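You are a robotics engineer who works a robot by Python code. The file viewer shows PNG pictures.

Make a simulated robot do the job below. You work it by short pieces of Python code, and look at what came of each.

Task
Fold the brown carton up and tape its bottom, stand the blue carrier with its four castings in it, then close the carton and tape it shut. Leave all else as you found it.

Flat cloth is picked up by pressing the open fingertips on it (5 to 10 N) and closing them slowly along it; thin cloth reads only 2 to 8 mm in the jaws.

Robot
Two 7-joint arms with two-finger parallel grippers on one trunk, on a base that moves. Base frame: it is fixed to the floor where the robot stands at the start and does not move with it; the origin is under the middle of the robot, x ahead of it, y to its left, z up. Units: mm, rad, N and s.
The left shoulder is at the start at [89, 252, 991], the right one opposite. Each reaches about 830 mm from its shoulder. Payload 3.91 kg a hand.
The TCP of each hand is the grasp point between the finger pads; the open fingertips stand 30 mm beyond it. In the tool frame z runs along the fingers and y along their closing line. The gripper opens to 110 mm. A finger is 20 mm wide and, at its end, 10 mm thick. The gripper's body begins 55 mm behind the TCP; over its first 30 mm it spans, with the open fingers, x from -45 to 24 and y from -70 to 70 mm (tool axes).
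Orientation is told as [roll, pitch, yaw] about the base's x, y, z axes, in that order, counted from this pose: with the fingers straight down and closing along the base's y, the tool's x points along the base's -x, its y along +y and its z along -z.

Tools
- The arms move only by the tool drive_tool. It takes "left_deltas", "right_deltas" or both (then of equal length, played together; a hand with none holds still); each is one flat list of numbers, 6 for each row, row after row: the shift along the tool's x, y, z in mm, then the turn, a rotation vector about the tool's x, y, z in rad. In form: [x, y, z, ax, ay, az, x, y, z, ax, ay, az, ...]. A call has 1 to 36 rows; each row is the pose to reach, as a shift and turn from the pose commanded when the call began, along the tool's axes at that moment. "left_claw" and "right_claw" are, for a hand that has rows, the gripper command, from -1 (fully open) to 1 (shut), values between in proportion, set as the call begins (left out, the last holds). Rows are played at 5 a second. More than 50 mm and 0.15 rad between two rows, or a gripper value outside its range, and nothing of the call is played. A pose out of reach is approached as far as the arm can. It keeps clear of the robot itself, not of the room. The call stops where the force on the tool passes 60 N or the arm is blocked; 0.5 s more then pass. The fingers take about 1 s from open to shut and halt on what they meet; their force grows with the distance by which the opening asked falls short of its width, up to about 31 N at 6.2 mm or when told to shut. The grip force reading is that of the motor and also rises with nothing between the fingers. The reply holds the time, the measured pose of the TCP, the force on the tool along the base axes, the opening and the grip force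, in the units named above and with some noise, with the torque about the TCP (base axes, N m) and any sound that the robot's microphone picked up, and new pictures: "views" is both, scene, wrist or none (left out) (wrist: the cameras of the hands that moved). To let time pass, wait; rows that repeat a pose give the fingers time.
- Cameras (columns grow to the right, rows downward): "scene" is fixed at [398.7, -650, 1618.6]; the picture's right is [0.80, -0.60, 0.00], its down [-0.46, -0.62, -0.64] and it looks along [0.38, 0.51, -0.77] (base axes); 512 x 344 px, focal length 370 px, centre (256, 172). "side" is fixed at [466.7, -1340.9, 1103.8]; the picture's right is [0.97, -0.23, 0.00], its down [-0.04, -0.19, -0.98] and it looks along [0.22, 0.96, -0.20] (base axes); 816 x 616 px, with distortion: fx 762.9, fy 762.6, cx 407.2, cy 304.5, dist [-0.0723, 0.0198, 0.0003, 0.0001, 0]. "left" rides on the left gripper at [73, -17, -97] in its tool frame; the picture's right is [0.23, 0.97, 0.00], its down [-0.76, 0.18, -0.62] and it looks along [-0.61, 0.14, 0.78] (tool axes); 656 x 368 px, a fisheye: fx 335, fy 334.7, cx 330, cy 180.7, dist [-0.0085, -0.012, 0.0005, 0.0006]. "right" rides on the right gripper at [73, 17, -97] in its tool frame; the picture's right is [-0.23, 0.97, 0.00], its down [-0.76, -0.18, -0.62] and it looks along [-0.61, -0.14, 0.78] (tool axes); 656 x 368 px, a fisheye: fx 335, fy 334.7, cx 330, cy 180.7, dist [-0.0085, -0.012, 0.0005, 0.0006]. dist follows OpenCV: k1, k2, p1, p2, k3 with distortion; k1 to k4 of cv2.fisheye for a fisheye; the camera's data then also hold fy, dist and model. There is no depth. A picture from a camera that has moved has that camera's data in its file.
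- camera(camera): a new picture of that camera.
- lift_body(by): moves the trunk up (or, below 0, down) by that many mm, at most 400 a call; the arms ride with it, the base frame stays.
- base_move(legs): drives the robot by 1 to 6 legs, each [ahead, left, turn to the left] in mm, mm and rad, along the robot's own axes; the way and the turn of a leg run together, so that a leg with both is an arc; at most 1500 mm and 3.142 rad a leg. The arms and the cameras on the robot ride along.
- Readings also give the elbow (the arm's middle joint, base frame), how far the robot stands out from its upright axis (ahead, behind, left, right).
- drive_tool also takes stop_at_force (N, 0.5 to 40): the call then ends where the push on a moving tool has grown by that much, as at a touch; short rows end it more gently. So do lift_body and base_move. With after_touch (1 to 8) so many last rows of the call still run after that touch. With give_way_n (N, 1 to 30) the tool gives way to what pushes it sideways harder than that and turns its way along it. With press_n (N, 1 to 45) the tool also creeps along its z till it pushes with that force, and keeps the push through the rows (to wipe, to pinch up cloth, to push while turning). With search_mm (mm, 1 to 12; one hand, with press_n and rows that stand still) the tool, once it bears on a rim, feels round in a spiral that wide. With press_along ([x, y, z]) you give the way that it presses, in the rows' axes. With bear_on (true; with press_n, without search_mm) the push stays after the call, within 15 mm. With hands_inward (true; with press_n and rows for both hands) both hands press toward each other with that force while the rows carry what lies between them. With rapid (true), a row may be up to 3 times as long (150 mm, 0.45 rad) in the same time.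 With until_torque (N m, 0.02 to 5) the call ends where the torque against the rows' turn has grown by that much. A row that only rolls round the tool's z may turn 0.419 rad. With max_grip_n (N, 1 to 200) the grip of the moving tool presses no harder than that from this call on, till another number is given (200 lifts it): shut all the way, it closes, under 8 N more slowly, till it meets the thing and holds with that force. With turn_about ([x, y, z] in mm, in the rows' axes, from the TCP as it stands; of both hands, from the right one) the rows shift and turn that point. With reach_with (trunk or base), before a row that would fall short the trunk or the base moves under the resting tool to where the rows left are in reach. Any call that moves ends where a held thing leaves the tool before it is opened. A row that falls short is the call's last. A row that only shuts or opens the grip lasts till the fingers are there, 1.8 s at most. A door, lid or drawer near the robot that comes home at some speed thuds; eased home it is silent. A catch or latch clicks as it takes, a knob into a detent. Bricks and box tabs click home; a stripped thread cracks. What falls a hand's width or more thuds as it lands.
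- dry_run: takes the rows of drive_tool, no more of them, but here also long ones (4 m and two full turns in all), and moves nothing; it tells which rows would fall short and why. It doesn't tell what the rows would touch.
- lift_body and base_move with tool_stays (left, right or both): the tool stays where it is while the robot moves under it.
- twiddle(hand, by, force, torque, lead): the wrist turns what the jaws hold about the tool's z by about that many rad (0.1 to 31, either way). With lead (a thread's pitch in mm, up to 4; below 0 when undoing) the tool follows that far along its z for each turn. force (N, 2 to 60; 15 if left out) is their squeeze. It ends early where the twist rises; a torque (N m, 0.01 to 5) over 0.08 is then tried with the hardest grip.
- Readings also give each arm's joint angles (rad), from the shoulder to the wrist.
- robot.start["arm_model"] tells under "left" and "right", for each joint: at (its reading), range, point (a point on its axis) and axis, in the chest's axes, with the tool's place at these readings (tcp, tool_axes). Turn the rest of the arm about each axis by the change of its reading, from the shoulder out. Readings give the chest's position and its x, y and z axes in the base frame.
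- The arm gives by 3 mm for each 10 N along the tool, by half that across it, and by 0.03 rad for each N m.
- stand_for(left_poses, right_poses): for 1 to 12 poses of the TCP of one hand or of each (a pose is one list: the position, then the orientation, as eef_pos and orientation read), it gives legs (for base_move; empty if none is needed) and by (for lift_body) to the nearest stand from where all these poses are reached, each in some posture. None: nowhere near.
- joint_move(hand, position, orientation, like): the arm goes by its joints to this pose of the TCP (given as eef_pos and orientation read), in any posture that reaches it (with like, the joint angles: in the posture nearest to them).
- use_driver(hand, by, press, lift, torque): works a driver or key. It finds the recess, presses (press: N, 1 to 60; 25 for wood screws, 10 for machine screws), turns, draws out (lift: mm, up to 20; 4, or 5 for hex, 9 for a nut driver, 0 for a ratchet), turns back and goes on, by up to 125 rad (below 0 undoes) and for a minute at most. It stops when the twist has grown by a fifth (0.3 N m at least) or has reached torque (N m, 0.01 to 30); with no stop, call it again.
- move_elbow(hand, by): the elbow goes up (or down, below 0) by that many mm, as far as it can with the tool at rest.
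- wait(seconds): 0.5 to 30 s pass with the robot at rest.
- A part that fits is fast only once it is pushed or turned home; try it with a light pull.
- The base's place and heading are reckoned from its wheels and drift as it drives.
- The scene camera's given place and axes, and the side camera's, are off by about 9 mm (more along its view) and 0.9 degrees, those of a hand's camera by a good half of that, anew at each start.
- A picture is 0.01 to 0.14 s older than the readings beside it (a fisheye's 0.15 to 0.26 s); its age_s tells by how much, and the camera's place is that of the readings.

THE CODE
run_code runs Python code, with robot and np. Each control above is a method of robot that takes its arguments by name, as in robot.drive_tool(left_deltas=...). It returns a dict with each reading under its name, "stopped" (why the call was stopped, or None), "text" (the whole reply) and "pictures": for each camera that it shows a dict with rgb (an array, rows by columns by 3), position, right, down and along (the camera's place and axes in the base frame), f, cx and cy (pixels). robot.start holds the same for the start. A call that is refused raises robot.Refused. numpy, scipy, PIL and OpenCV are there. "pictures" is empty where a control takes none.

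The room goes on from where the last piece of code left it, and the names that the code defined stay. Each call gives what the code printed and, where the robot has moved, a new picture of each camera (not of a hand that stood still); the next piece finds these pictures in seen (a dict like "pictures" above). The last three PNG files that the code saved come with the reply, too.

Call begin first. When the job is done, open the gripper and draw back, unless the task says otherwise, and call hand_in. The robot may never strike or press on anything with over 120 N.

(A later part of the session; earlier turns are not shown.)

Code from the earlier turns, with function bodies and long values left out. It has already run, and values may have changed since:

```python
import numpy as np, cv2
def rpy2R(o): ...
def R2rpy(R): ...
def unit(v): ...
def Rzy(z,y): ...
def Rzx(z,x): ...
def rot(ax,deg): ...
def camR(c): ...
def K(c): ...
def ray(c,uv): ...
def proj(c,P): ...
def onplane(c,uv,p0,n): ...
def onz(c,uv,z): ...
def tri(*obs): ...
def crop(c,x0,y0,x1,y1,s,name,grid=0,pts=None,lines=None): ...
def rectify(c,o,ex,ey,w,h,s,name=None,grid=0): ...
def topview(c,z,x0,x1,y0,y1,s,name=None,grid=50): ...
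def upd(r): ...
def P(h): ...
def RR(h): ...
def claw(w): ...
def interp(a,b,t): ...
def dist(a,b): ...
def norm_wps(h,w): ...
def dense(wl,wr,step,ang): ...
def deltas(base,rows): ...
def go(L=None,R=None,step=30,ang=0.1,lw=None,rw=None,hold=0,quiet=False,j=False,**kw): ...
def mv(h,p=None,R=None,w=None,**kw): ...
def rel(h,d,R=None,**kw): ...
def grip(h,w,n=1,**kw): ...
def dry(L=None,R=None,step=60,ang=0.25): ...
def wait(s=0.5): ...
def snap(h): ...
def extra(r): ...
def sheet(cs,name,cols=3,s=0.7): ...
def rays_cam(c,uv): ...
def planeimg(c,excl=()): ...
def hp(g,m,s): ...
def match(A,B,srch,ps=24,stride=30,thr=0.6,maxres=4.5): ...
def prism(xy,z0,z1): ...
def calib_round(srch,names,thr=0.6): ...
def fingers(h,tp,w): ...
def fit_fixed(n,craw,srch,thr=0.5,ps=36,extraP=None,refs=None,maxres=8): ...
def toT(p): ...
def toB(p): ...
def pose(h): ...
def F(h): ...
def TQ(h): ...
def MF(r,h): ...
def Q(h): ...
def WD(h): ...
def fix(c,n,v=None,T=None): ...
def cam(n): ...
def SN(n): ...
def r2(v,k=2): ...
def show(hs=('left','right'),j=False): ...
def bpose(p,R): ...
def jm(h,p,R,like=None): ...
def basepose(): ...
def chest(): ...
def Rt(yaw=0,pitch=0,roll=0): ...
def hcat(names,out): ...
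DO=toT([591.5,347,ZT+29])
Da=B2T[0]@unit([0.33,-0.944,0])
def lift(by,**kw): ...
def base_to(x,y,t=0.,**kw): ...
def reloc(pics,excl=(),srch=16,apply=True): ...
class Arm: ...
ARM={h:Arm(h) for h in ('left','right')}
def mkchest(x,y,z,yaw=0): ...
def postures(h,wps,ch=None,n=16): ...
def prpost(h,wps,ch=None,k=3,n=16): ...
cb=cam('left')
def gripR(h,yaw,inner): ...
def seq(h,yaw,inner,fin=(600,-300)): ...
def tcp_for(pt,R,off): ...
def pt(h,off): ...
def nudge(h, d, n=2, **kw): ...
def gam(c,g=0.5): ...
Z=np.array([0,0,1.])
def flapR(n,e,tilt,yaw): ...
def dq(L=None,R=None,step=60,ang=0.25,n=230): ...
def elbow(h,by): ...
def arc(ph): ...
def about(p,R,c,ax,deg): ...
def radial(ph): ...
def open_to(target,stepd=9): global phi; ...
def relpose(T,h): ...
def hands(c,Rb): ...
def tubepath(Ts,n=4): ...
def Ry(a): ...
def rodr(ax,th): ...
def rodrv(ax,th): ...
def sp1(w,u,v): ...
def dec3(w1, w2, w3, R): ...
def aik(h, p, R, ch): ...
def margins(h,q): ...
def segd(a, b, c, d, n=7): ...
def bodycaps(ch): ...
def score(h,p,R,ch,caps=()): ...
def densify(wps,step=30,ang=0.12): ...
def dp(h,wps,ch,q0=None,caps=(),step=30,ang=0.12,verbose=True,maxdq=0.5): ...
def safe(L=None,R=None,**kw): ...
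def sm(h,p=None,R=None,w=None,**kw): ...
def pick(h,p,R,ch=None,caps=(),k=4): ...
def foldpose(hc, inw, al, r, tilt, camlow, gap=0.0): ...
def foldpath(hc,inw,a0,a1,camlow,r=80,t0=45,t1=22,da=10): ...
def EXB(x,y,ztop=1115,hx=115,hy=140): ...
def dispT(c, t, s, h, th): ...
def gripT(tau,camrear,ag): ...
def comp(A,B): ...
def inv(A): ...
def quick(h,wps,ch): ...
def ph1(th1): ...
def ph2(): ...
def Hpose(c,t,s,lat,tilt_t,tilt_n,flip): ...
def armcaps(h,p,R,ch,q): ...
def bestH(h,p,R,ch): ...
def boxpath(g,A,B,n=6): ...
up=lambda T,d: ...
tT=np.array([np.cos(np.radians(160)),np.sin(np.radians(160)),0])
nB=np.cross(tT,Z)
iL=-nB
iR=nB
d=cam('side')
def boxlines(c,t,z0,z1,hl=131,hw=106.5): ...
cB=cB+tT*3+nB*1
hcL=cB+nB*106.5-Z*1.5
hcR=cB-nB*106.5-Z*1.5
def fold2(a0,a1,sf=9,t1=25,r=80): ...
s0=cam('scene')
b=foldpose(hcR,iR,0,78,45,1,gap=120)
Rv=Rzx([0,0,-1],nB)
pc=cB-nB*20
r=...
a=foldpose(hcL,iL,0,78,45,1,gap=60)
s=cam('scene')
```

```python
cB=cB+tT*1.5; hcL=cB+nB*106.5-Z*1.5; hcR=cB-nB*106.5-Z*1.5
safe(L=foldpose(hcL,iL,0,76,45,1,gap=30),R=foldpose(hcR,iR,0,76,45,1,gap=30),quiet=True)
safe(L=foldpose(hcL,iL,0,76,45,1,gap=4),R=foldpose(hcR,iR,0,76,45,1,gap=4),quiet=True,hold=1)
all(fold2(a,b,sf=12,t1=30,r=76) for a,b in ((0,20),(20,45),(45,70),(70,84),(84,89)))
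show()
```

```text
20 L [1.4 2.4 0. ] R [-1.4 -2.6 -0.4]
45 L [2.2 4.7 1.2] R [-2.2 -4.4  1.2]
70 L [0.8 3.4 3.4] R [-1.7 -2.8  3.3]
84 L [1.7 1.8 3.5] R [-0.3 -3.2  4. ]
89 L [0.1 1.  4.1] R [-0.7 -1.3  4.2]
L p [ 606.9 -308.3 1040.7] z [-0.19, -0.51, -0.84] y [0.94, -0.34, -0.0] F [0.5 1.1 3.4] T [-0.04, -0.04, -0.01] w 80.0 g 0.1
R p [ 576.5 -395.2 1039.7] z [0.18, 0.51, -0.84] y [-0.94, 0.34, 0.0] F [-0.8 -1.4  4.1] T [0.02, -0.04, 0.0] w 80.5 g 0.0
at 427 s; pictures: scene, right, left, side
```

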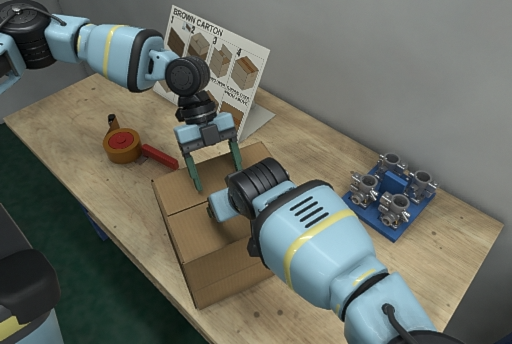

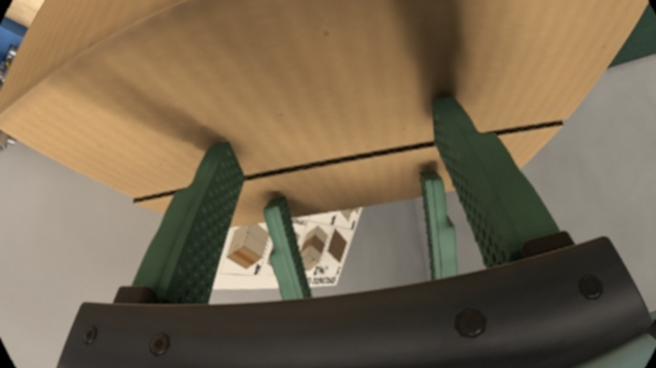

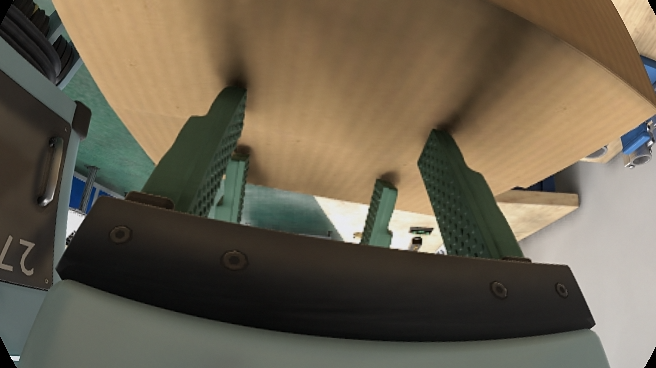

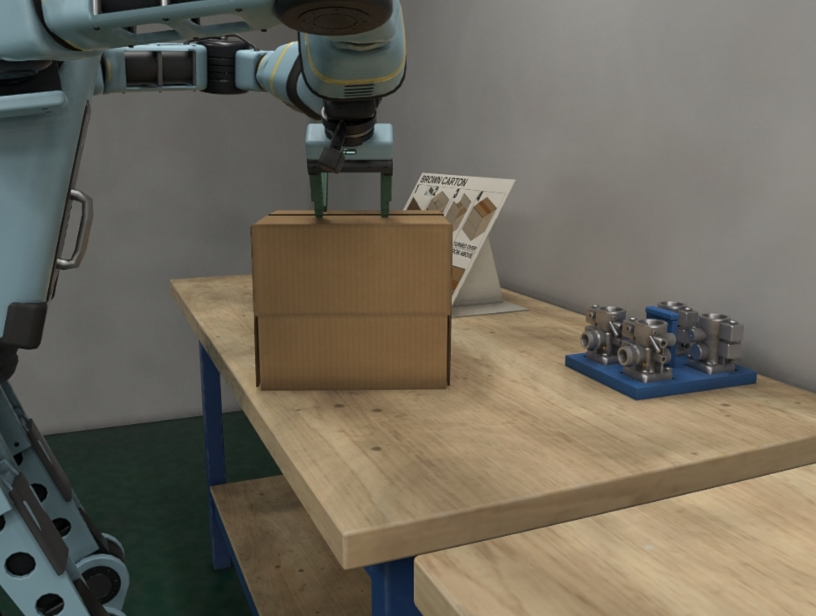

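```python
def nudge2(dl,dr,n=2,**kw):
    a={}
    for h,d in (('left',dl),('right',dr)):
        v=RR(h).T@np.array(d,float); rows=[]
        for k in range(n): rows+=list(v*(k+1)/n)+[0,0,0]
        a[h+'_deltas']=[float(x) for x in rows]
    r=upd(robot.drive_tool(**a,**kw)); e=extra(r)
    if e: print('  >>',e)
    return r
def low(h): p,R=pose(h); return (p+R[:,2]*30)[2]-10*abs(R[2,0])
for k in range(8):
    nudge2([0,0,-1.5],[0,0,-1.5]); r=wait(0.6); fl,fr=MF(r,'left'),MF(r,'right'); print(round(low('left'),1),round(low('right'),1),fl,fr)
    if max(fl[2],fr[2])>10: break
```

```text
1009.6 1008.2 [0.7 1.2 3.7] [-0.8 -1.8  6.3]
1009.0 1008.1 [0.2 1.1 3.6] [ 0.3 -3.   8.6]
1008.9 1008.0 [-1.2  3.1  7.3] [ 1.6 -3.6 10.6]
at 431 s; pictures: scene, side
```

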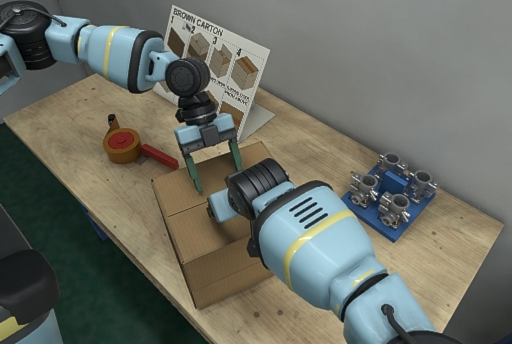

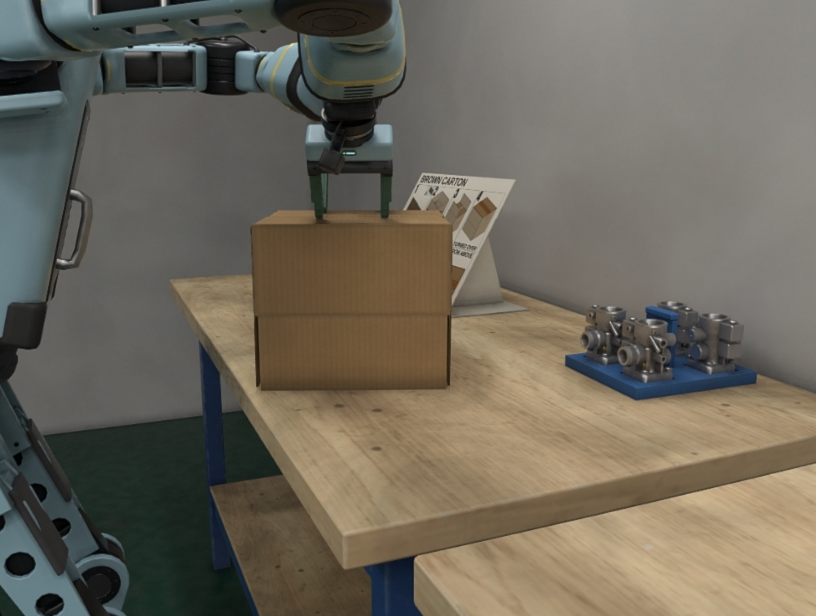

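```python
nudge2([0,0,3],[0,0,3])
for a,b in ((88,75),(75,60),(60,45)): fold2(a,b,sf=12,t1=30,r=76)
safe(L=[(P('left')+nB*60+Z*40,None),(P('left')+nB*130+Z*50,None)],R=[(P('right')-nB*60+Z*40,None),(P('right')-nB*130+Z*50,None)],j=True)
```

```text
75 L [-0.2  0.6  1.1] R [-0.  -0.3  1.8]
60 L [ 0.3 -0.1 -0.1] R [ 0.2 -0.1  0.1]
45 L [-0.2  0.1 -0. ] R [-0.2  0.1  0.1]
L p [ 660.3 -160.1 1136.7] z [-0.22, -0.59, -0.77] y [0.94, -0.34, 0.0] F [0.3 0.5 0.4] T [-0.01, 0.0, 0.02] w 80.0 g 0.0 q [1.99, 0.71, -1.66, 1.35, 2.35, -1.42, -1.32] el [ 438.1  113.4 1266.2]
R p [ 521.2 -545.  1134.6] z [0.21, 0.59, -0.78] y [-0.94, 0.34, 0.0] F [-0.  -0.3 -0.1] T [0.02, -0.0, -0.01] w 80.5 g 0.0 q [2.09, 1.28, -1.66, 2.26, 1.9, -0.98, -0.28] el [ 285.4 -892.9 1256.5]
at 440 s; pictures: scene, right, left, side
```

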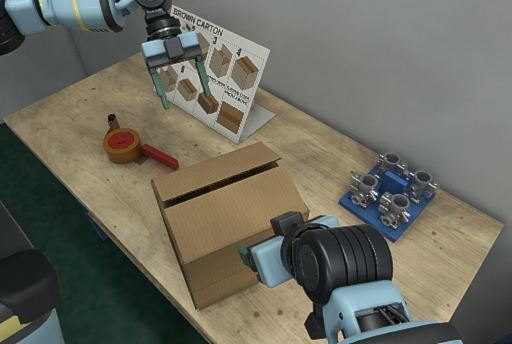

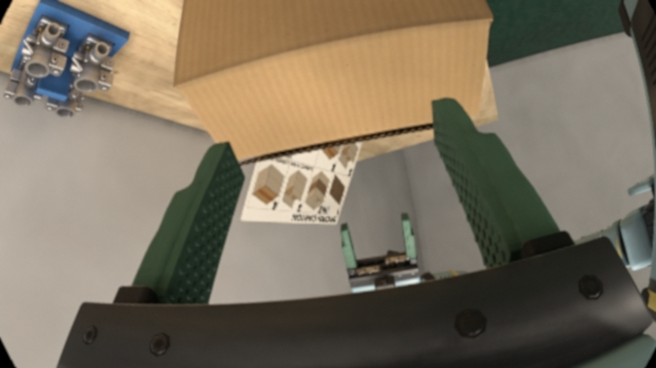

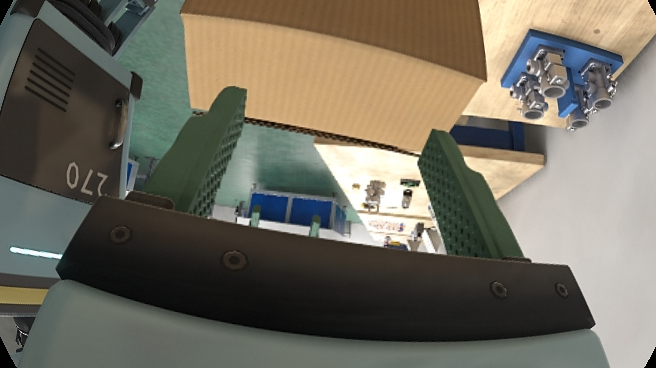

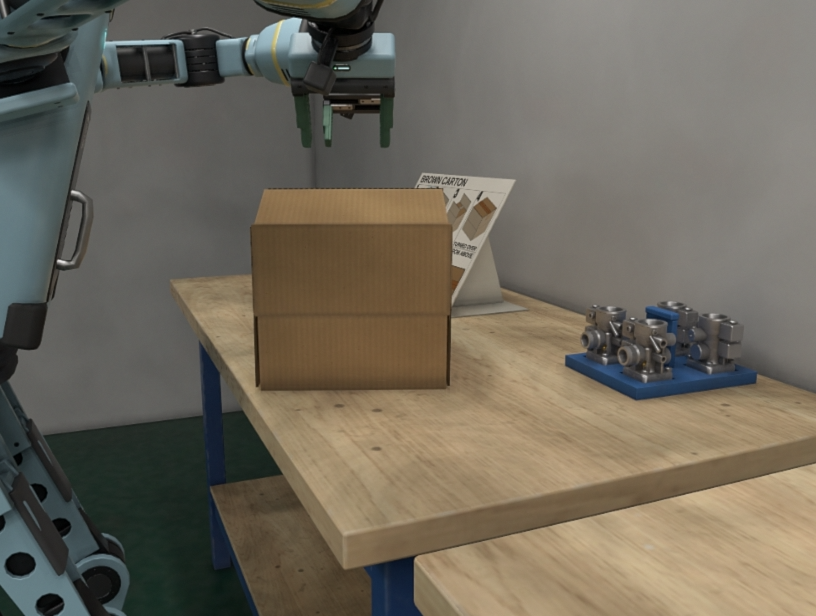

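```python
print('left wall foot',onz(cb,(645,200),0),onz(cb,(632,100),0),onz(cb,(615,10),0))
Db=np.cross(-Z,Da); print(r2(Da,3),r2(Db,3))
DT0=(DO.copy(),np.stack([Da,Db,-Z],1))
Gt=(np.array([183,30,-7.]),Rzx([0,0,1],[1,0,0]))
pk=comp(DT0,Gt); print(pk[0],r2(pk[1][:,1]))
for by in (120,200,280):
  for cz in (1240,1170):
    print(by,cz,end=' '); dp('right',[up(pk,250),pk],mkchest(130,by,cz),caps=[(np.array([595-60,-355+20,950.]),np.array([595+60,-355-20,950.]),125)],verbose=2)
```

```text
left wall foot [ 409.3 1732.9    0. ] [-181.1 1637.3    0. ] [-809.8 1709.4    0. ]
[0.173, -0.985, 0.0] [-0.985, -0.173, 0.0]
[641.9  61.4 815.5] [-0.98, -0.17, 0.0]
120 1240 right margin 0.58
     [2.1, 0.27, -1.93, 1.45, 1.89, -1.33, -0.65] [ 478. -192. 1318.]
     [1.55, 0.18, -1.91, 1.16, 1.47, -1.13, -0.69] [ 479. -163. 1141.]
120 1170 right margin 0.50
     [2.4, 0.31, -1.86, 1.54, 1.97, -1.44, -0.6] [ 491. -207. 1284.]
     [2.0, 0.23, -2.07, 1.46, 1.63, -1.08, -0.53] [ 519. -183. 1149.]
200 1240 right margin 0.63
     [2.07, 0.48, -1.89, 1.57, 1.81, -1.38, -0.72] [ 459. -182. 1307.]
     [1.53, 0.39, -1.85, 1.3, 1.41, -1.13, -0.76] [ 464. -152. 1140.]
200 1170 right margin 0.50
     [2.4, 0.53, -1.84, 1.66, 1.91, -1.48, -0.67] [ 470. -195. 1273.]
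     [2.0, 0.45, -2.06, 1.59, 1.57, -1.08, -0.61] [ 501. -172. 1150.]
280 1240 right margin 0.62
     [2.11, 0.67, -1.94, 1.63, 1.8, -1.38, -0.85] [ 429. -156. 1306.]
     [1.54, 0.57, -1.87, 1.36, 1.42, -1.1, -0.88] [ 443. -126. 1149.]
280 1170 right margin 0.51
     [2.46, 0.71, -1.93, 1.72, 1.91, -1.48, -0.81] [ 436. -168. 1274.]
     [1.88, 0.69, -1.89, 1.64, 1.45, -1.19, -0.75] [ 462. -161. 1122.]
at 440 s; pictures: none, as the robot has not moved
```

```python
Rpk=pk[1]
safe(L=[([560,-100,1130],Rt(-60,0,-25))],R=[([630,-535,1140],Rpk)],rw=44,quiet=True)
base_to(130,260,0); wait(0.5)
EXN=EXB(591,-353,1060,165,150)
reloc([cam('left'),cam('right')],EXN)
sm('right',pk[0]+[0,0,110],Rpk,j=True); wait(0.5); c=cam('right')
reloc([c],EXN,apply=False)
def displines(T):
    f=lambda a,b,n:T[0]+T[1]@np.array([a,b,n],float); L=[]
    def circ(a,b,r,n,k=16): q=[f(a+r*np.cos(x),b+r*np.sin(x),n) for x in np.linspace(0,2*np.pi,k+1)]; return list(zip(q[:-1],q[1:]))
    L+=circ(0,0,12,-26,10)+circ(106.2,58.3,53.5,-24)
    q=[f(163,20,-16),f(293,20,-16),f(293,40,-16),f(163,40,-16),f(163,20,-16)]; L+=list(zip(q[:-1],q[1:]))+[(f(20.3,16.1,-25),f(12.9,25.2,-25))]
    return L
crop(c,0,0,656,368,2,'a.png',lines=displines(DT0))
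```

```text
base [133.503, 252.257, -0.011] out [555.0, 280.0, 552.0, 506.0]
reloc n 368 inl 0.62 shift [ 4.  10.9] yaw deg -0.1 at [631.8 356.9] spread [142.7 141.5]
R p [644.6  61.4 925.4] z [0.0, 0.0, -1.0] y [-0.98, -0.18, -0.0] F [-0.5  0.1 -0.5] T [-0.02, -0.02, 0.01] w 44.4 g 0.1 q [1.82, 0.61, -1.88, 1.58, 1.56, -1.24, -0.79] el [ 449.6 -159.1 1213.3]
reloc n 25 inl 0.96 shift [-1.2  1.1] yaw deg 0.28 at [641.9 106.3] spread [146.3  63.8]
at 452 s; pictures: scene, right, left, side, a.png
```

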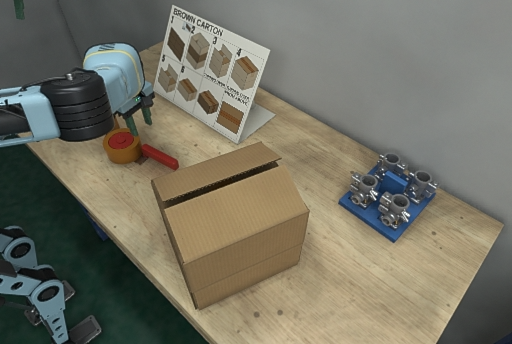

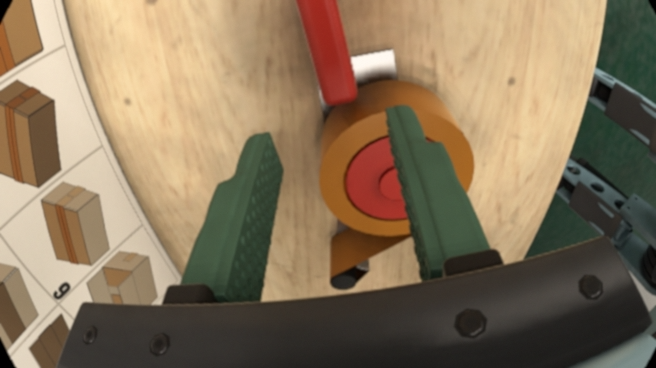

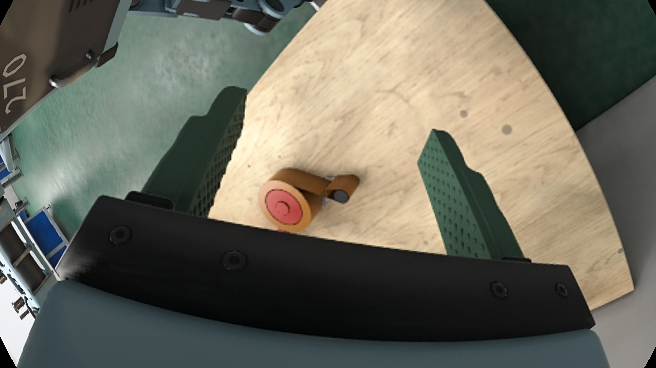

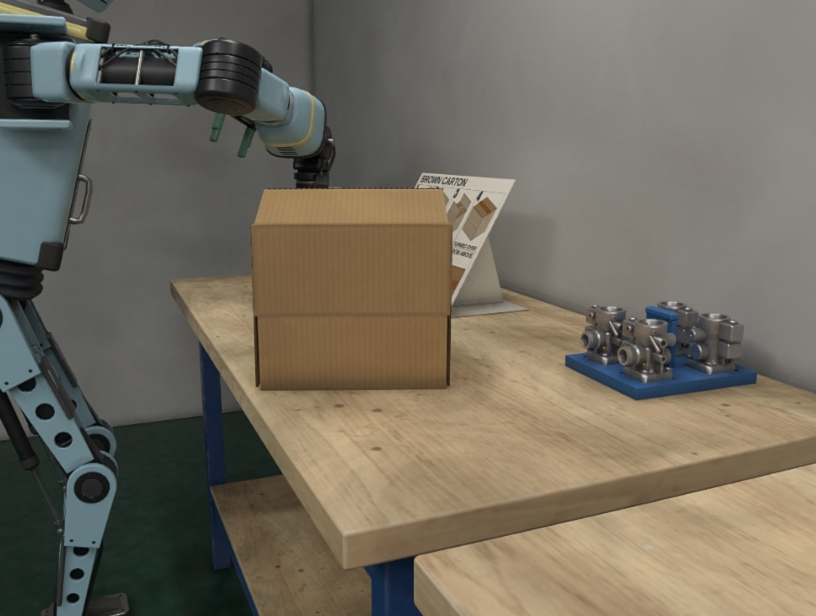

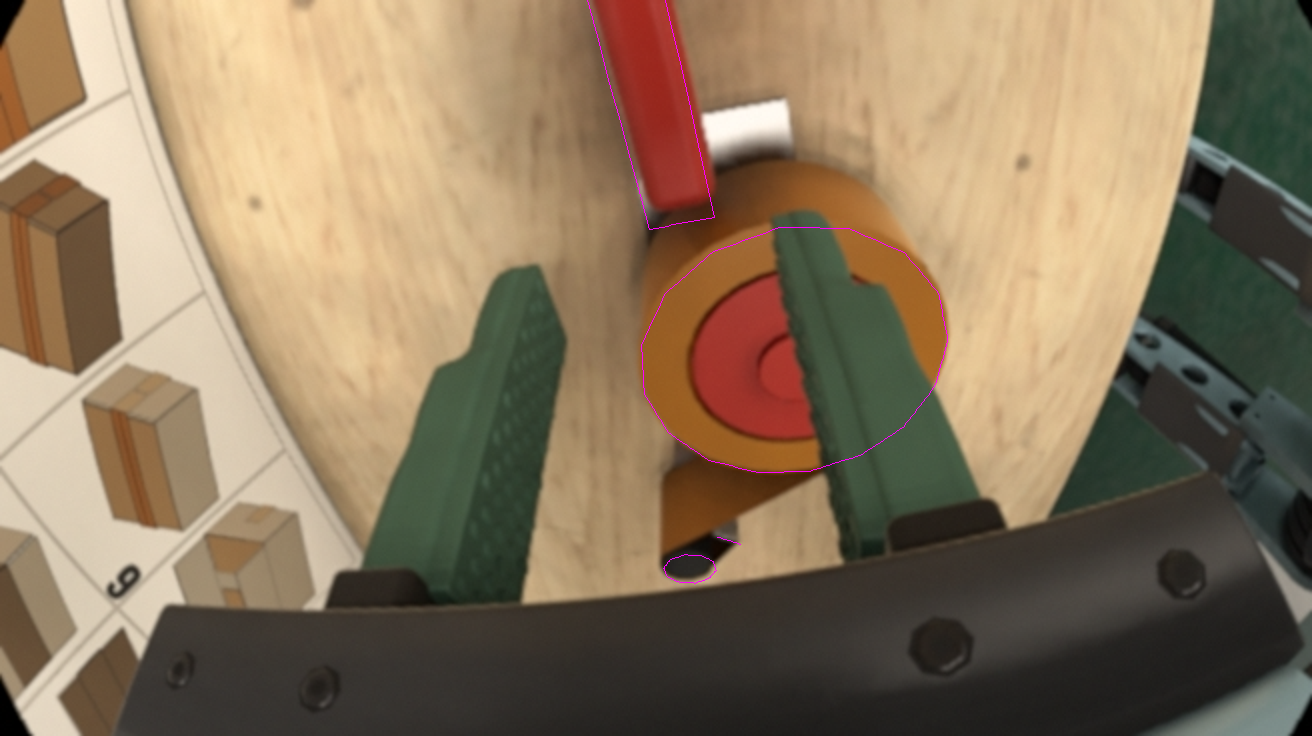

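```python
reloc([c,cam('left')],EXN,srch=8)
sm('right',pk[0]+[0,0,55],Rpk,hold=1,quiet=True)
sm('right',pk[0]+[0,0,50],Rpk,hold=1)
r=sm('right',pk[0],Rpk,step=5,stop_at_force=4)
if not r['stopped']:
    grip('right',0,n=6); PICK=pose('right'); wait(0.5); cg0=cam('right')
    sm('right',P('right')+[0,0,50],Rpk,step=5); r=wait(1); print(MF(r,'right'),r2(TQ('right')),WD('right')); cg1=cam('right')
    crop(cg0,200,60,560,310,2,'t1.png',lines=displines(DT0)); crop(cg1,200,60,560,310,2,'t2.png',lines=displines(comp(pose('right'),comp(inv(PICK),DT0)))); hcat(['t1.png','t2.png'],'a.png')
    print('dispenser in tool',comp(inv(PICK),DT0)[0])
```

```text
reloc n 232 inl 0.95 shift [0.7 0.6] yaw deg 0.15 at [621.6 365.9] spread [140.4 139.2]
R p [640.4  62.6 866.7] z [-0.0, -0.0, -1.0] y [-0.99, -0.17, 0.0] F [ 0.   0.  -0.6] T [0.02, -0.02, -0.01] w 44.4 g 0.1
R p [639.7  61.9 813.5] z [-0.0, 0.0, -1.0] y [-0.98, -0.18, 0.0] F [-0.9  0.6  0. ] T [-0.02, 0.0, 0.03] w 44.4 g 0.0
R p [639.8  62.  813.7] z [-0.0, 0.0, -1.0] y [-0.98, -0.18, -0.0] F [1.7 1.  0.7] T [-0.0, -0.03, -0.1] w 22.0 g 31.0
R p [641.1  62.  864.5] z [-0.01, -0.0, -1.0] y [-0.99, -0.17, 0.01] F [ 0.  -0.5 -3.5] T [-0.22, -0.13, 0.03] w 22.0 g 30.9
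[ 0.1  0.3 -4.1] [-0.25, -0.09, 0.04] 22.0
dispenser in tool [-181.9  -32.7    5.4]
at 462 s; pictures: scene, right, side, a.png
```

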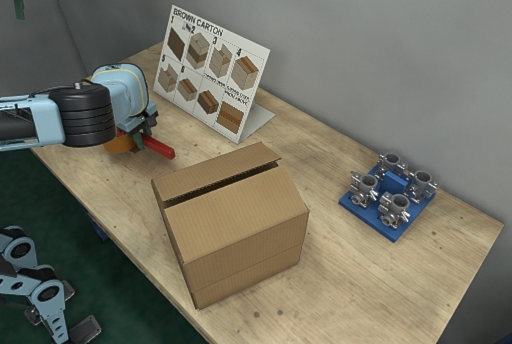

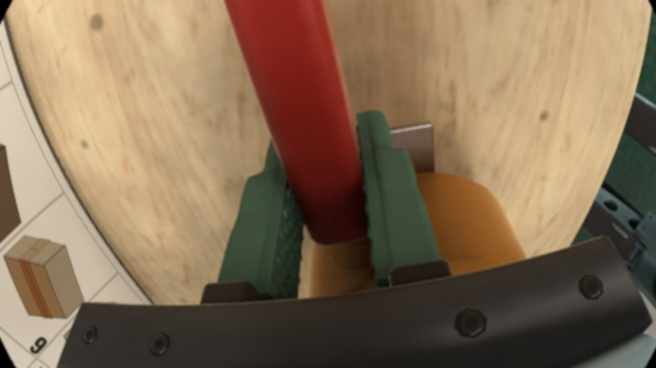

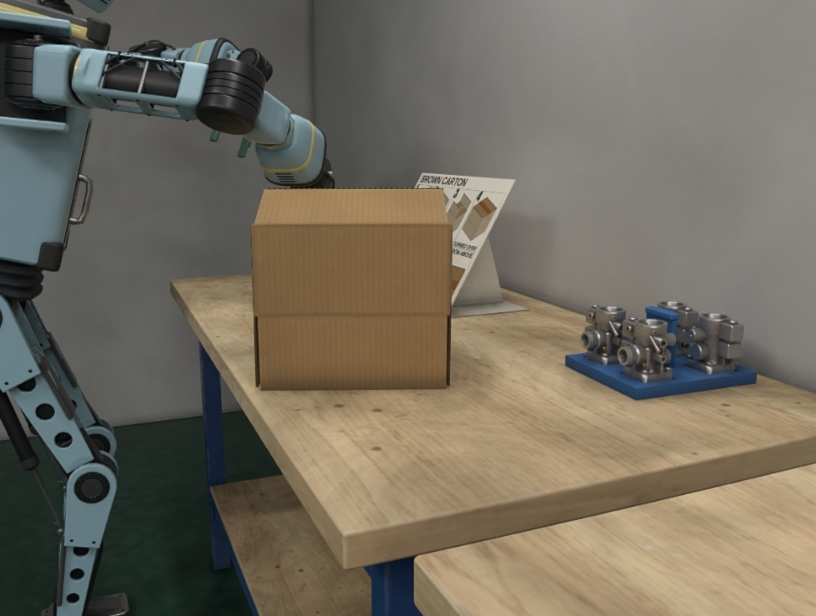

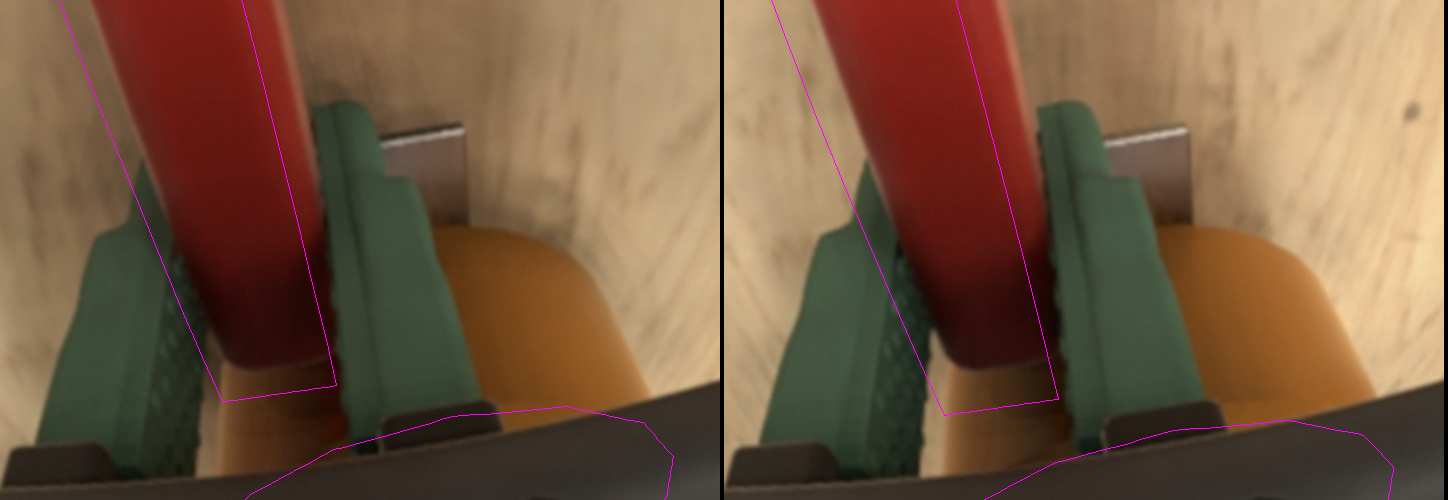

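```python
DIN=(np.array([-182,-30.5,5.4]),np.eye(3)); Gt=inv(DIN)
def DP_(h='right'): return comp(pose(h),DIN)
def tp(s,h,th,lat=0.): T=dispT(cB+nB*lat,tT,s,h,th); return comp(T,Gt)
sm('right',[632,30,1130],Rpk,j=True)
print(cB)
for b in ((135,-290),(135,-250),(100,-290),(170,-290)):
    ch=mkchest(*b,1240); print(b)
    dp('right',[tp(*k) for k in ph1(115)],ch,verbose=2 if b==(135,-290) else 1)
    for tt in (0,15):
        for f in (1,-1): print('  H',tt,f,[r2(v) for v in bestH('left',*Hpose(cB,tT,65,0,tt,0,f),ch)])
for b in ((40,-505),(20,-450),(60,-540)):
    ch=mkchest(*b,1240); print(b)
    dp('right',[tp(*k) for k in ph2()],ch,verbose=2 if b==(40,-505) else 1)
    for tn in (35,55):
        for f in (1,-1): print('  H',tn,f,[r2(v) for v in bestH('left',*Hpose(cB,tT,-20,70,0,tn,f),ch)])
```

```text
R p [ 630.3   28.9 1128.1] z [-0.01, 0.0, -1.0] y [-0.99, -0.17, 0.0] F [-0.6  0.1 -3.6] T [-0.21, -0.12, 0.0] w 22.0 g 31.0 q [2.16, 0.74, -1.77, 1.67, 1.82, -1.58, -0.85] el [ 417.9 -194.7 1311. ]
[ 591.1 -352.5 1008.5]
(135, -290)
right margin 0.52
     [1.54, 0.4, -1.33, 0.57, -0.17, 1.07, -1.29] [ 473. -645. 1159.]
     [1.59, 0.52, -1.55, 0.82, 0.07, 0.93, -1.37] [ 461. -682. 1171.]
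     [1.7, 0.58, -1.57, 0.94, 0.04, 0.87, -1.27] [ 458. -700. 1203.]
     [1.59, 0.81, -1.35, 1.55, -0.25, 0.51, -1.37] [ 410. -764. 1187.]
     [1.59, 0.96, -1.4, 1.99, -0.33, 0.2, -1.35] [ 377. -797. 1193.]
  H 0 1 [0.53, [1.93, 0.13, -1.71, 1.7, 1.67, -1.43, 1.21]]
  H 0 -1 [0.53, [1.93, 0.13, -1.71, 1.7, 1.67, -1.43, -1.93]]
  H 15 1 [0.58, [1.92, 0.19, -1.71, 1.93, 1.37, -1.38, 1.43]]
  H 15 -1 [0.58, [1.92, 0.19, -1.71, 1.93, 1.37, -1.38, -1.71]]
(135, -250)
right margin 0.40
  H 0 1 [0.42, [1.81, 0.01, -1.59, 1.58, 1.57, -1.56, 1.22]]
  H 0 -1 [0.42, [1.81, 0.01, -1.59, 1.58, 1.57, -1.56, -1.93]]
  H 15 1 [0.48, [1.79, 0.07, -1.59, 1.82, 1.29, -1.51, 1.4]]
  H 15 -1 [0.48, [1.79, 0.07, -1.59, 1.82, 1.29, -1.51, -1.74]]
(100, -290)
right out of reach at [ 842.6 -449.8 1110.6]
  H 0 1 [0.51, [1.88, 0.11, -1.67, 1.57, 1.64, -1.48, 1.1]]
  H 0 -1 [0.52, [1.88, 0.11, -1.67, 1.57, 1.64, -1.48, -2.04]]
  H 15 1 [0.59, [1.87, 0.19, -1.67, 1.82, 1.36, -1.4, 1.31]]
  H 15 -1 [0.59, [1.87, 0.19, -1.67, 1.82, 1.36, -1.4, -1.84]]
(170, -290)
right margin 0.39
  H 0 1 [0.53, [1.92, 0.13, -1.69, 1.82, 1.65, -1.44, 1.33]]
  H 0 -1 [0.53, [1.92, 0.13, -1.69, 1.82, 1.65, -1.44, -1.82]]
  H 15 1 [0.48, [1.85, 0.18, -1.65, 2.03, 1.32, -1.48, 1.52]]
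  H 15 -1 [0.48, [1.85, 0.18, -1.65, 2.03, 1.32, -1.48, -1.62]]
(40, -505)
right margin 0.42
     [1.65, 0.25, -1.44, 1.36, -0.63, 0.14, -1.1] [ 396. -810. 1188.]
     [1.89, 0.2, -1.76, 1.89, -0.33, -0.49, -1.52] [ 401. -794. 1258.]
     [1.62, 0.03, -1.67, 2.06, -0.22, -0.82, -2.4] [ 397. -737. 1169.]
     [1.37, 0.01, -1.76, 1.97, -0.48, -0.78, -2.53] [ 369. -732. 1089.]
     [1.33, 0.17, -1.44, 1.91, -0.06, -0.48, -2.25] [ 367. -784. 1086.]
  H 35 1 [0.56, [1.88, 0.48, -1.96, 0.79, -0.65, 1.45, -1.76]]
  H 35 -1 [0.56, [1.88, 0.48, -1.96, 0.79, -0.65, 1.45, 1.38]]
Traceback (most recent call last):
  File "code85", line 16, in <module>
    for f in (1,-1): print('  H',tn,f,[r2(v) for v in bestH('left',*Hpose(cB,tT,-20,70,0,tn,f),ch)])
                                       ~~^^^
TypeError: unsupported operand type(s) for *: 'NoneType' and 'float'
at 464 s; pictures: scene, right, side
```

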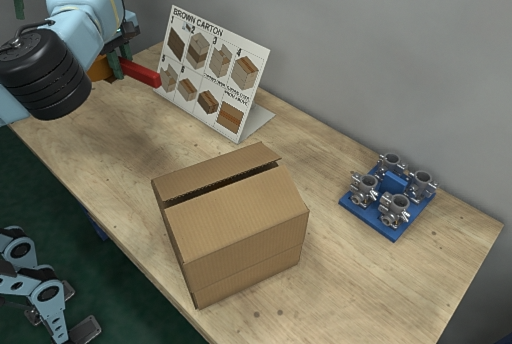

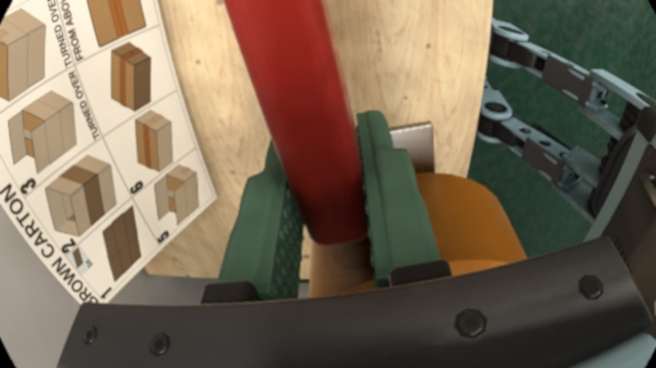

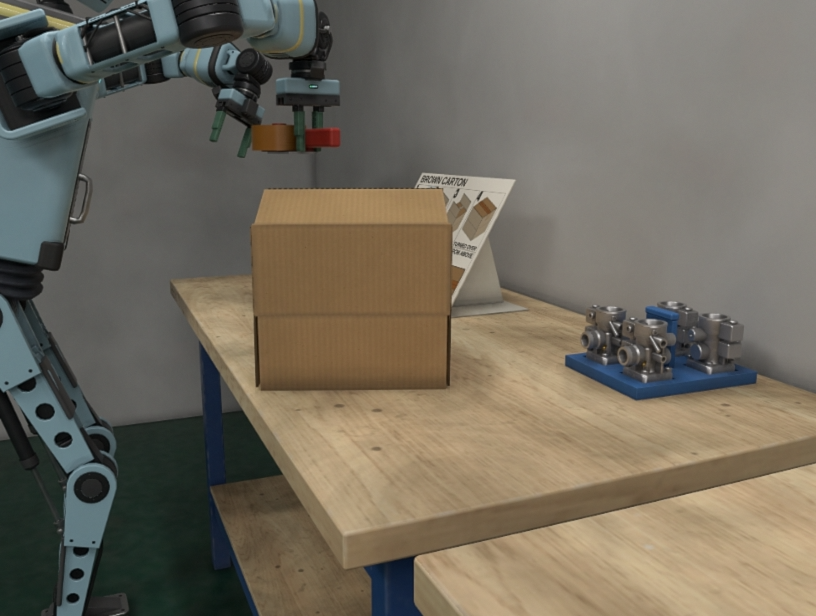

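```python
Rwork=lambda th:tp(0,0,th)[1]
p0=P('right')
cands={'A':[(p0+[0,-30,50],rot([0,0,1],45)@Rpk),([610,-20,1210],Rzx(unit(nB-Z*0.8),-tT)),([600,0,1240],Rwork(150)),([600,0,1260],Rwork(95))],
'B':[([610,-20,1200],Rzx(unit(nB*0.5-Z),unit(-tT-nB*0.6))),([600,0,1230],Rwork(165)),([600,0,1260],Rwork(95))]}
for k,w in cands.items():
    print(k); dp('right',[pose('right')]+w,chest(),q0=Q('right'),verbose=2); print(dq(R=w,step=40,ang=0.14))
```

```text
A
right margin -7.00
[27 rows] right hand would fall short: row 24.. (row 24: joint 7 at its end; short by 3.0 mm and 0.157 rad; another posture of the arm reaches the last pose)
B
right margin -7.00
[25 rows] right hand would fall short: row 22.. (row 22: joint 7 at its end; short by 4.0 mm and 0.157 rad; another posture of the arm reaches the last pose)
at 464 s; pictures: scene, side
```

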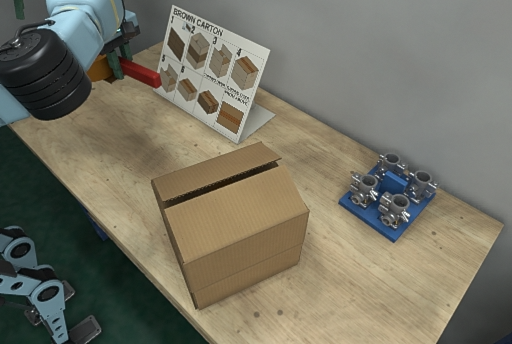

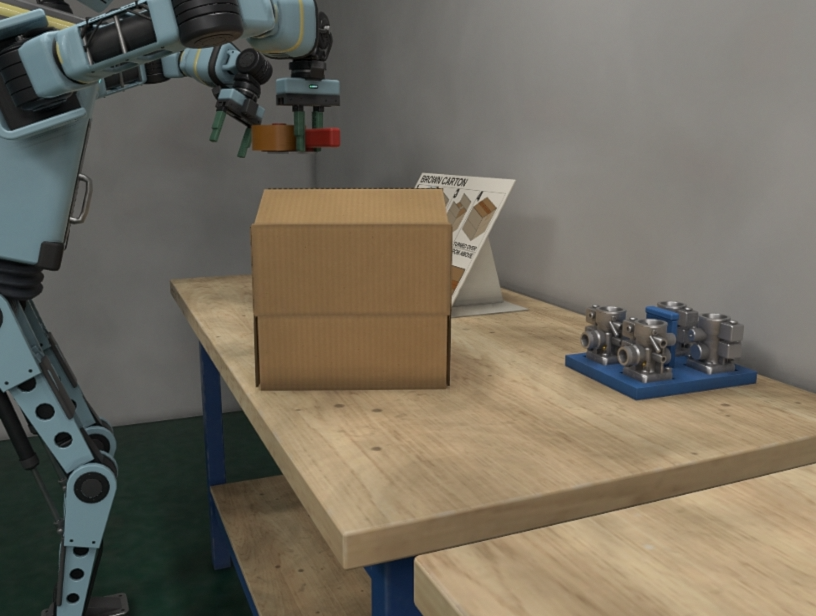

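```python
sm('right',cands['B'][:2],step=20,ang=0.08,j=True)
o=pick('right',[600,0,1260],Rwork(110))
r=aik('right',np.array([600,0,1260.]),Rwork(110),chest()); q=r[0].reshape(-1,7); k=np.abs(q-np.array([1.7,0.8,-1.5,1.8,-0.2,0.2,-1.2])).sum(1).argmin(); qd=q[k]; print(r2(qd))
# swing of the dispenser along the straight joint path
q0=Q('right'); A=ARM['right']
for t in np.linspace(0,1,7):
    T=A.fk(q0+(qd-q0)*t,chest()); print(T[0].round(0),comp(T,DIN)[0].round(0),r2(T[1][:,2]))
```

```text
R p [ 600.3   -1.7 1232.3] z [0.34, 0.94, -0.0] y [0.25, -0.09, -0.96] F [ 0.7 -0.5 -4.3] T [-0.08, -0.18, -0.03] w 22.0 g 30.9 q [0.98, 1.24, -0.53, 1.92, 2.67, -0.76, -3.0] el [ 259.9 -298.7 1151.8]
   0.59 [0.88, 0.54, 0.2, 1.92, -1.29, 1.38, -0.18] [ 351. -165. 1013.]
   0.59 [-0.47, 1.85, 0.7, 1.92, 0.32, 0.72, -1.41] [ 254. -303. 1293.]
   0.46 [-0.17, 2.1, 0.2, 1.92, -2.38, -0.87, 1.37] [ 263. -272. 1372.]
   0.4 [0.94, 1.14, -0.33, 1.92, 2.46, -0.83, 2.57] [ 278. -287. 1128.]
[1.77, 1.37, -1.39, 1.92, -0.11, 0.69, -1.05]
[ 600.   -0. 1231.] [ 429.   67. 1213.] [0.34, 0.94, -0.0]
[ 658.  -27. 1213.] [ 518.   88. 1177.] [0.63, 0.77, -0.13]
[ 694.  -58. 1236.] [ 595.   84. 1171.] [0.81, 0.58, -0.04]
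[ 700.  -69. 1280.] [ 633.   78. 1190.] [0.84, 0.52, 0.16]
[ 677.  -52. 1313.] [ 620.   81. 1198.] [0.72, 0.62, 0.31]
[ 638.  -20. 1309.] [ 573.   78. 1166.] [0.53, 0.81, 0.27]
[ 600.    0. 1260.] [ 516.   36. 1099.] [0.34, 0.94, 0.0]
at 470 s; pictures: scene, right, side
```

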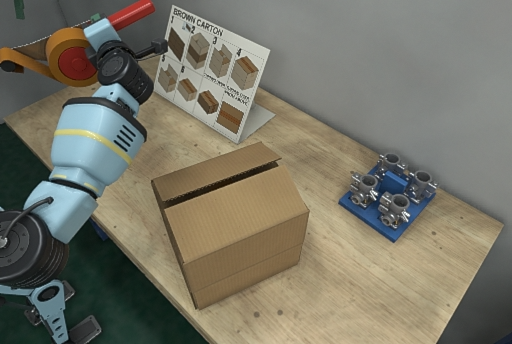

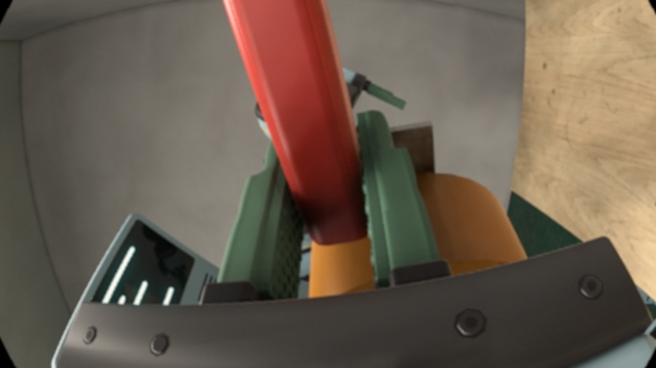

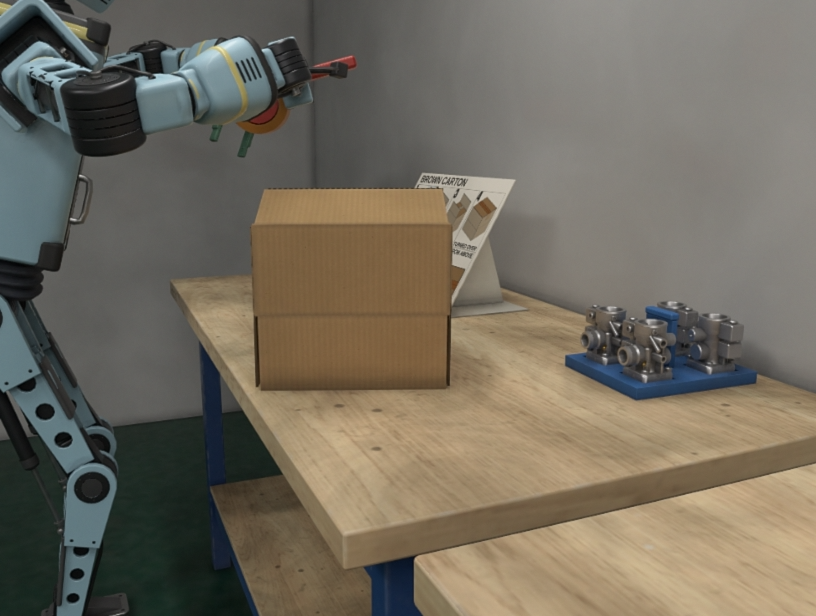

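```python
jm('right',[600,0,1260],Rwork(110),like=qd)
sm('right',[680,-20,1290],Rwork(105),quiet=True); print('roller',DP_()[0])
base_to(140,-295,0); wait(0.5)
reloc([cam('left'),cam('right')],EXN,srch=22); show(j=True); print(basepose())
d=cam('side'); s=cam('scene')
crop(d,230,0,520,240,4,'a.png',lines=displines(DP_()))
```

```text
Traceback (most recent call last):
  File "code88", line 2, in <module>
    jm('right',[600,0,1260],Rwork(110),like=qd)
    ~~^^^^^^^^^^^^^^^^^^^^^^^^^^^^^^^^^^^^^^^^^
Refused: it found no way there; nothing moved
at 470 s; pictures: scene, side
```

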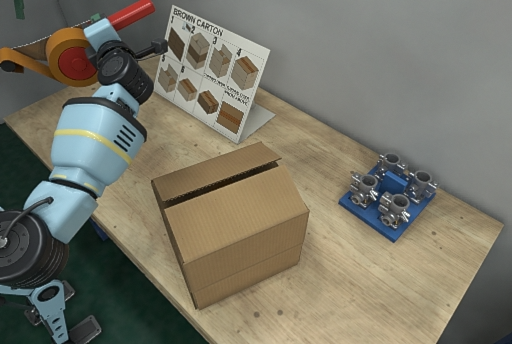

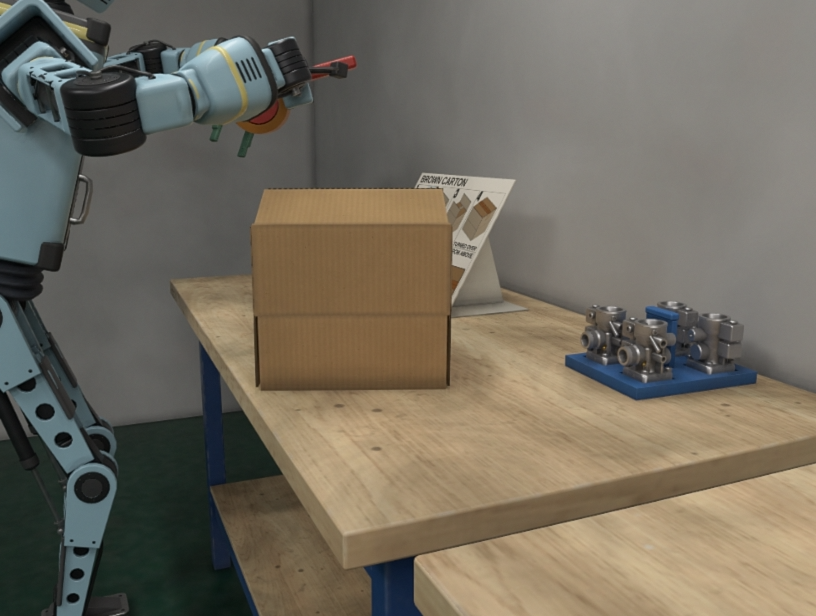

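```python
q0=Q('right'); q1=q0.copy(); q1[5]=-0.1; q1[6]=-2.8
T1=A.fk(q1,chest()); print(T1[0],comp(T1,DIN)[0])
sm('right',*T1,step=20,ang=0.08,j=True)
q2=Q('right').copy(); s_=q2[4]+q2[6]; q2[4]=0.3; q2[6]=s_-0.3; q2[5]=0.15; T2=A.fk(q2,chest()); print(r2(q2),T2[0],comp(T2,DIN)[0])
try: jm('right',*T2,like=q2)
except robot.Refused as e: print('refused',e)
```

```text
[ 686.6  -73.6 1277.5] [ 580.5   74.  1309.8]
R p [ 686.3  -72.5 1276.7] z [0.8, 0.55, 0.24] y [0.2, 0.15, -0.97] F [-0.2 -0.5 -4.4] T [-0.2, -0.11, 0.02] w 22.0 g 31.3 q [0.91, 1.2, -0.43, 1.93, 2.25, -0.12, -2.41] el [ 267.  -295.2 1136. ]
[0.91, 1.2, -0.43, 1.93, 0.3, 0.15, -0.47] [ 674.7  -71.  1302.7] [ 559.8   70.7 1330.6]
refused it found no way there; nothing moved
at 472 s; pictures: scene, right, side
```

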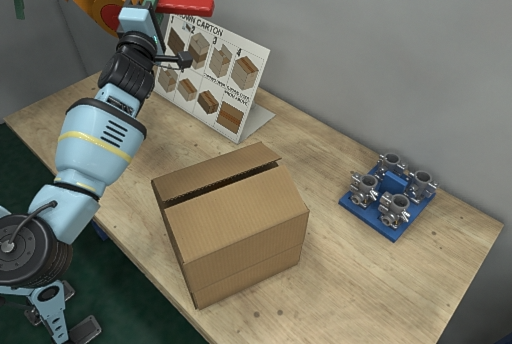

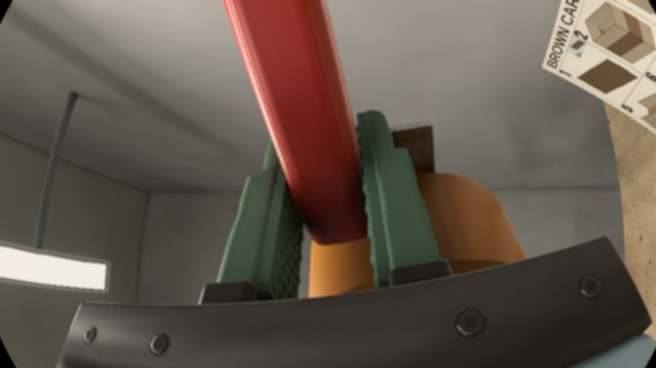

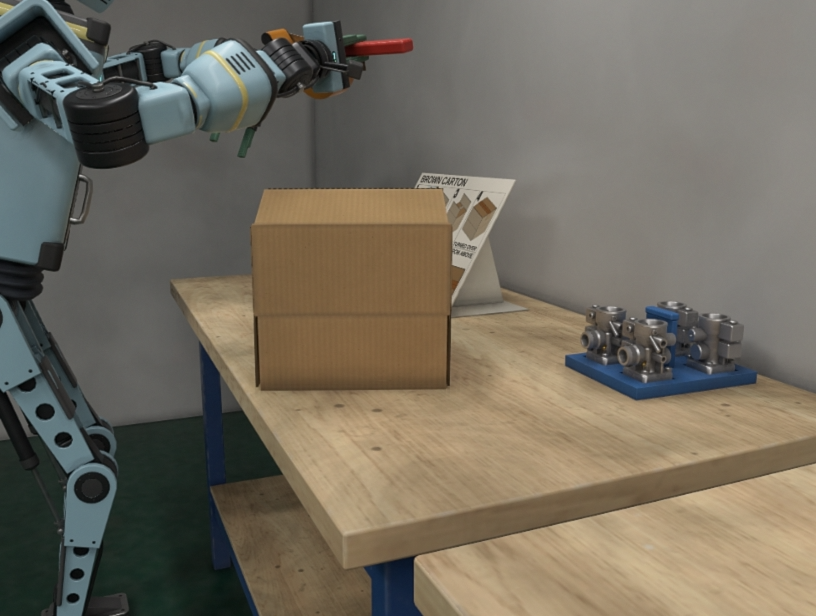

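```python
def jpath(h,qs,n=8):
    ch=chest(); A=ARM[h]; q=Q(h); T0=A.fk(q,ch); dT=pose(h)[0]-T0[0]; out=[]
    for qn in qs:
        qn=np.array(qn,float)
        for k in range(n): T=A.fk(q+(qn-q)*(k+1)/n,ch); out.append((T[0]+dT,T[1]))
        q=qn
    return out
q0=Q('right'); qa=q0.copy(); qa[5]=-0.45; qb=qa.copy(); qb[4]=0.0; qb[6]=-1.0
w=jpath('right',[qa],2)+jpath('right',[qa,qb],10)[10:]
for T in w[::2]: print(T[0].round(0),comp(T,DIN)[0].round(0))
sm('right',w,step=25,ang=0.08,j=True)
```

```text
[ 675.  -52. 1256.] [ 555.   85. 1285.]
[ 670.  -44. 1223.] [ 546.   91. 1238.]
[ 691.  -71. 1208.] [ 591.   84. 1197.]
[ 708. -103. 1209.] [ 639.   64. 1172.]
[ 720. -135. 1225.] [ 684.   36. 1163.]
[ 722. -159. 1252.] [ 721.    8. 1172.]
R p [ 720.  -165.6 1268.7] z [0.98, 0.05, 0.21] y [0.19, -0.61, -0.77] F [-0.5  0.9 -4.3] T [-0.17, 0.11, 0.0] w 22.0 g 31.2 q [0.83, 1.12, -0.3, 1.93, 0.11, -0.46, -1.18] el [ 272.4 -284.1 1114.8]
at 478 s; pictures: scene, right, side
```

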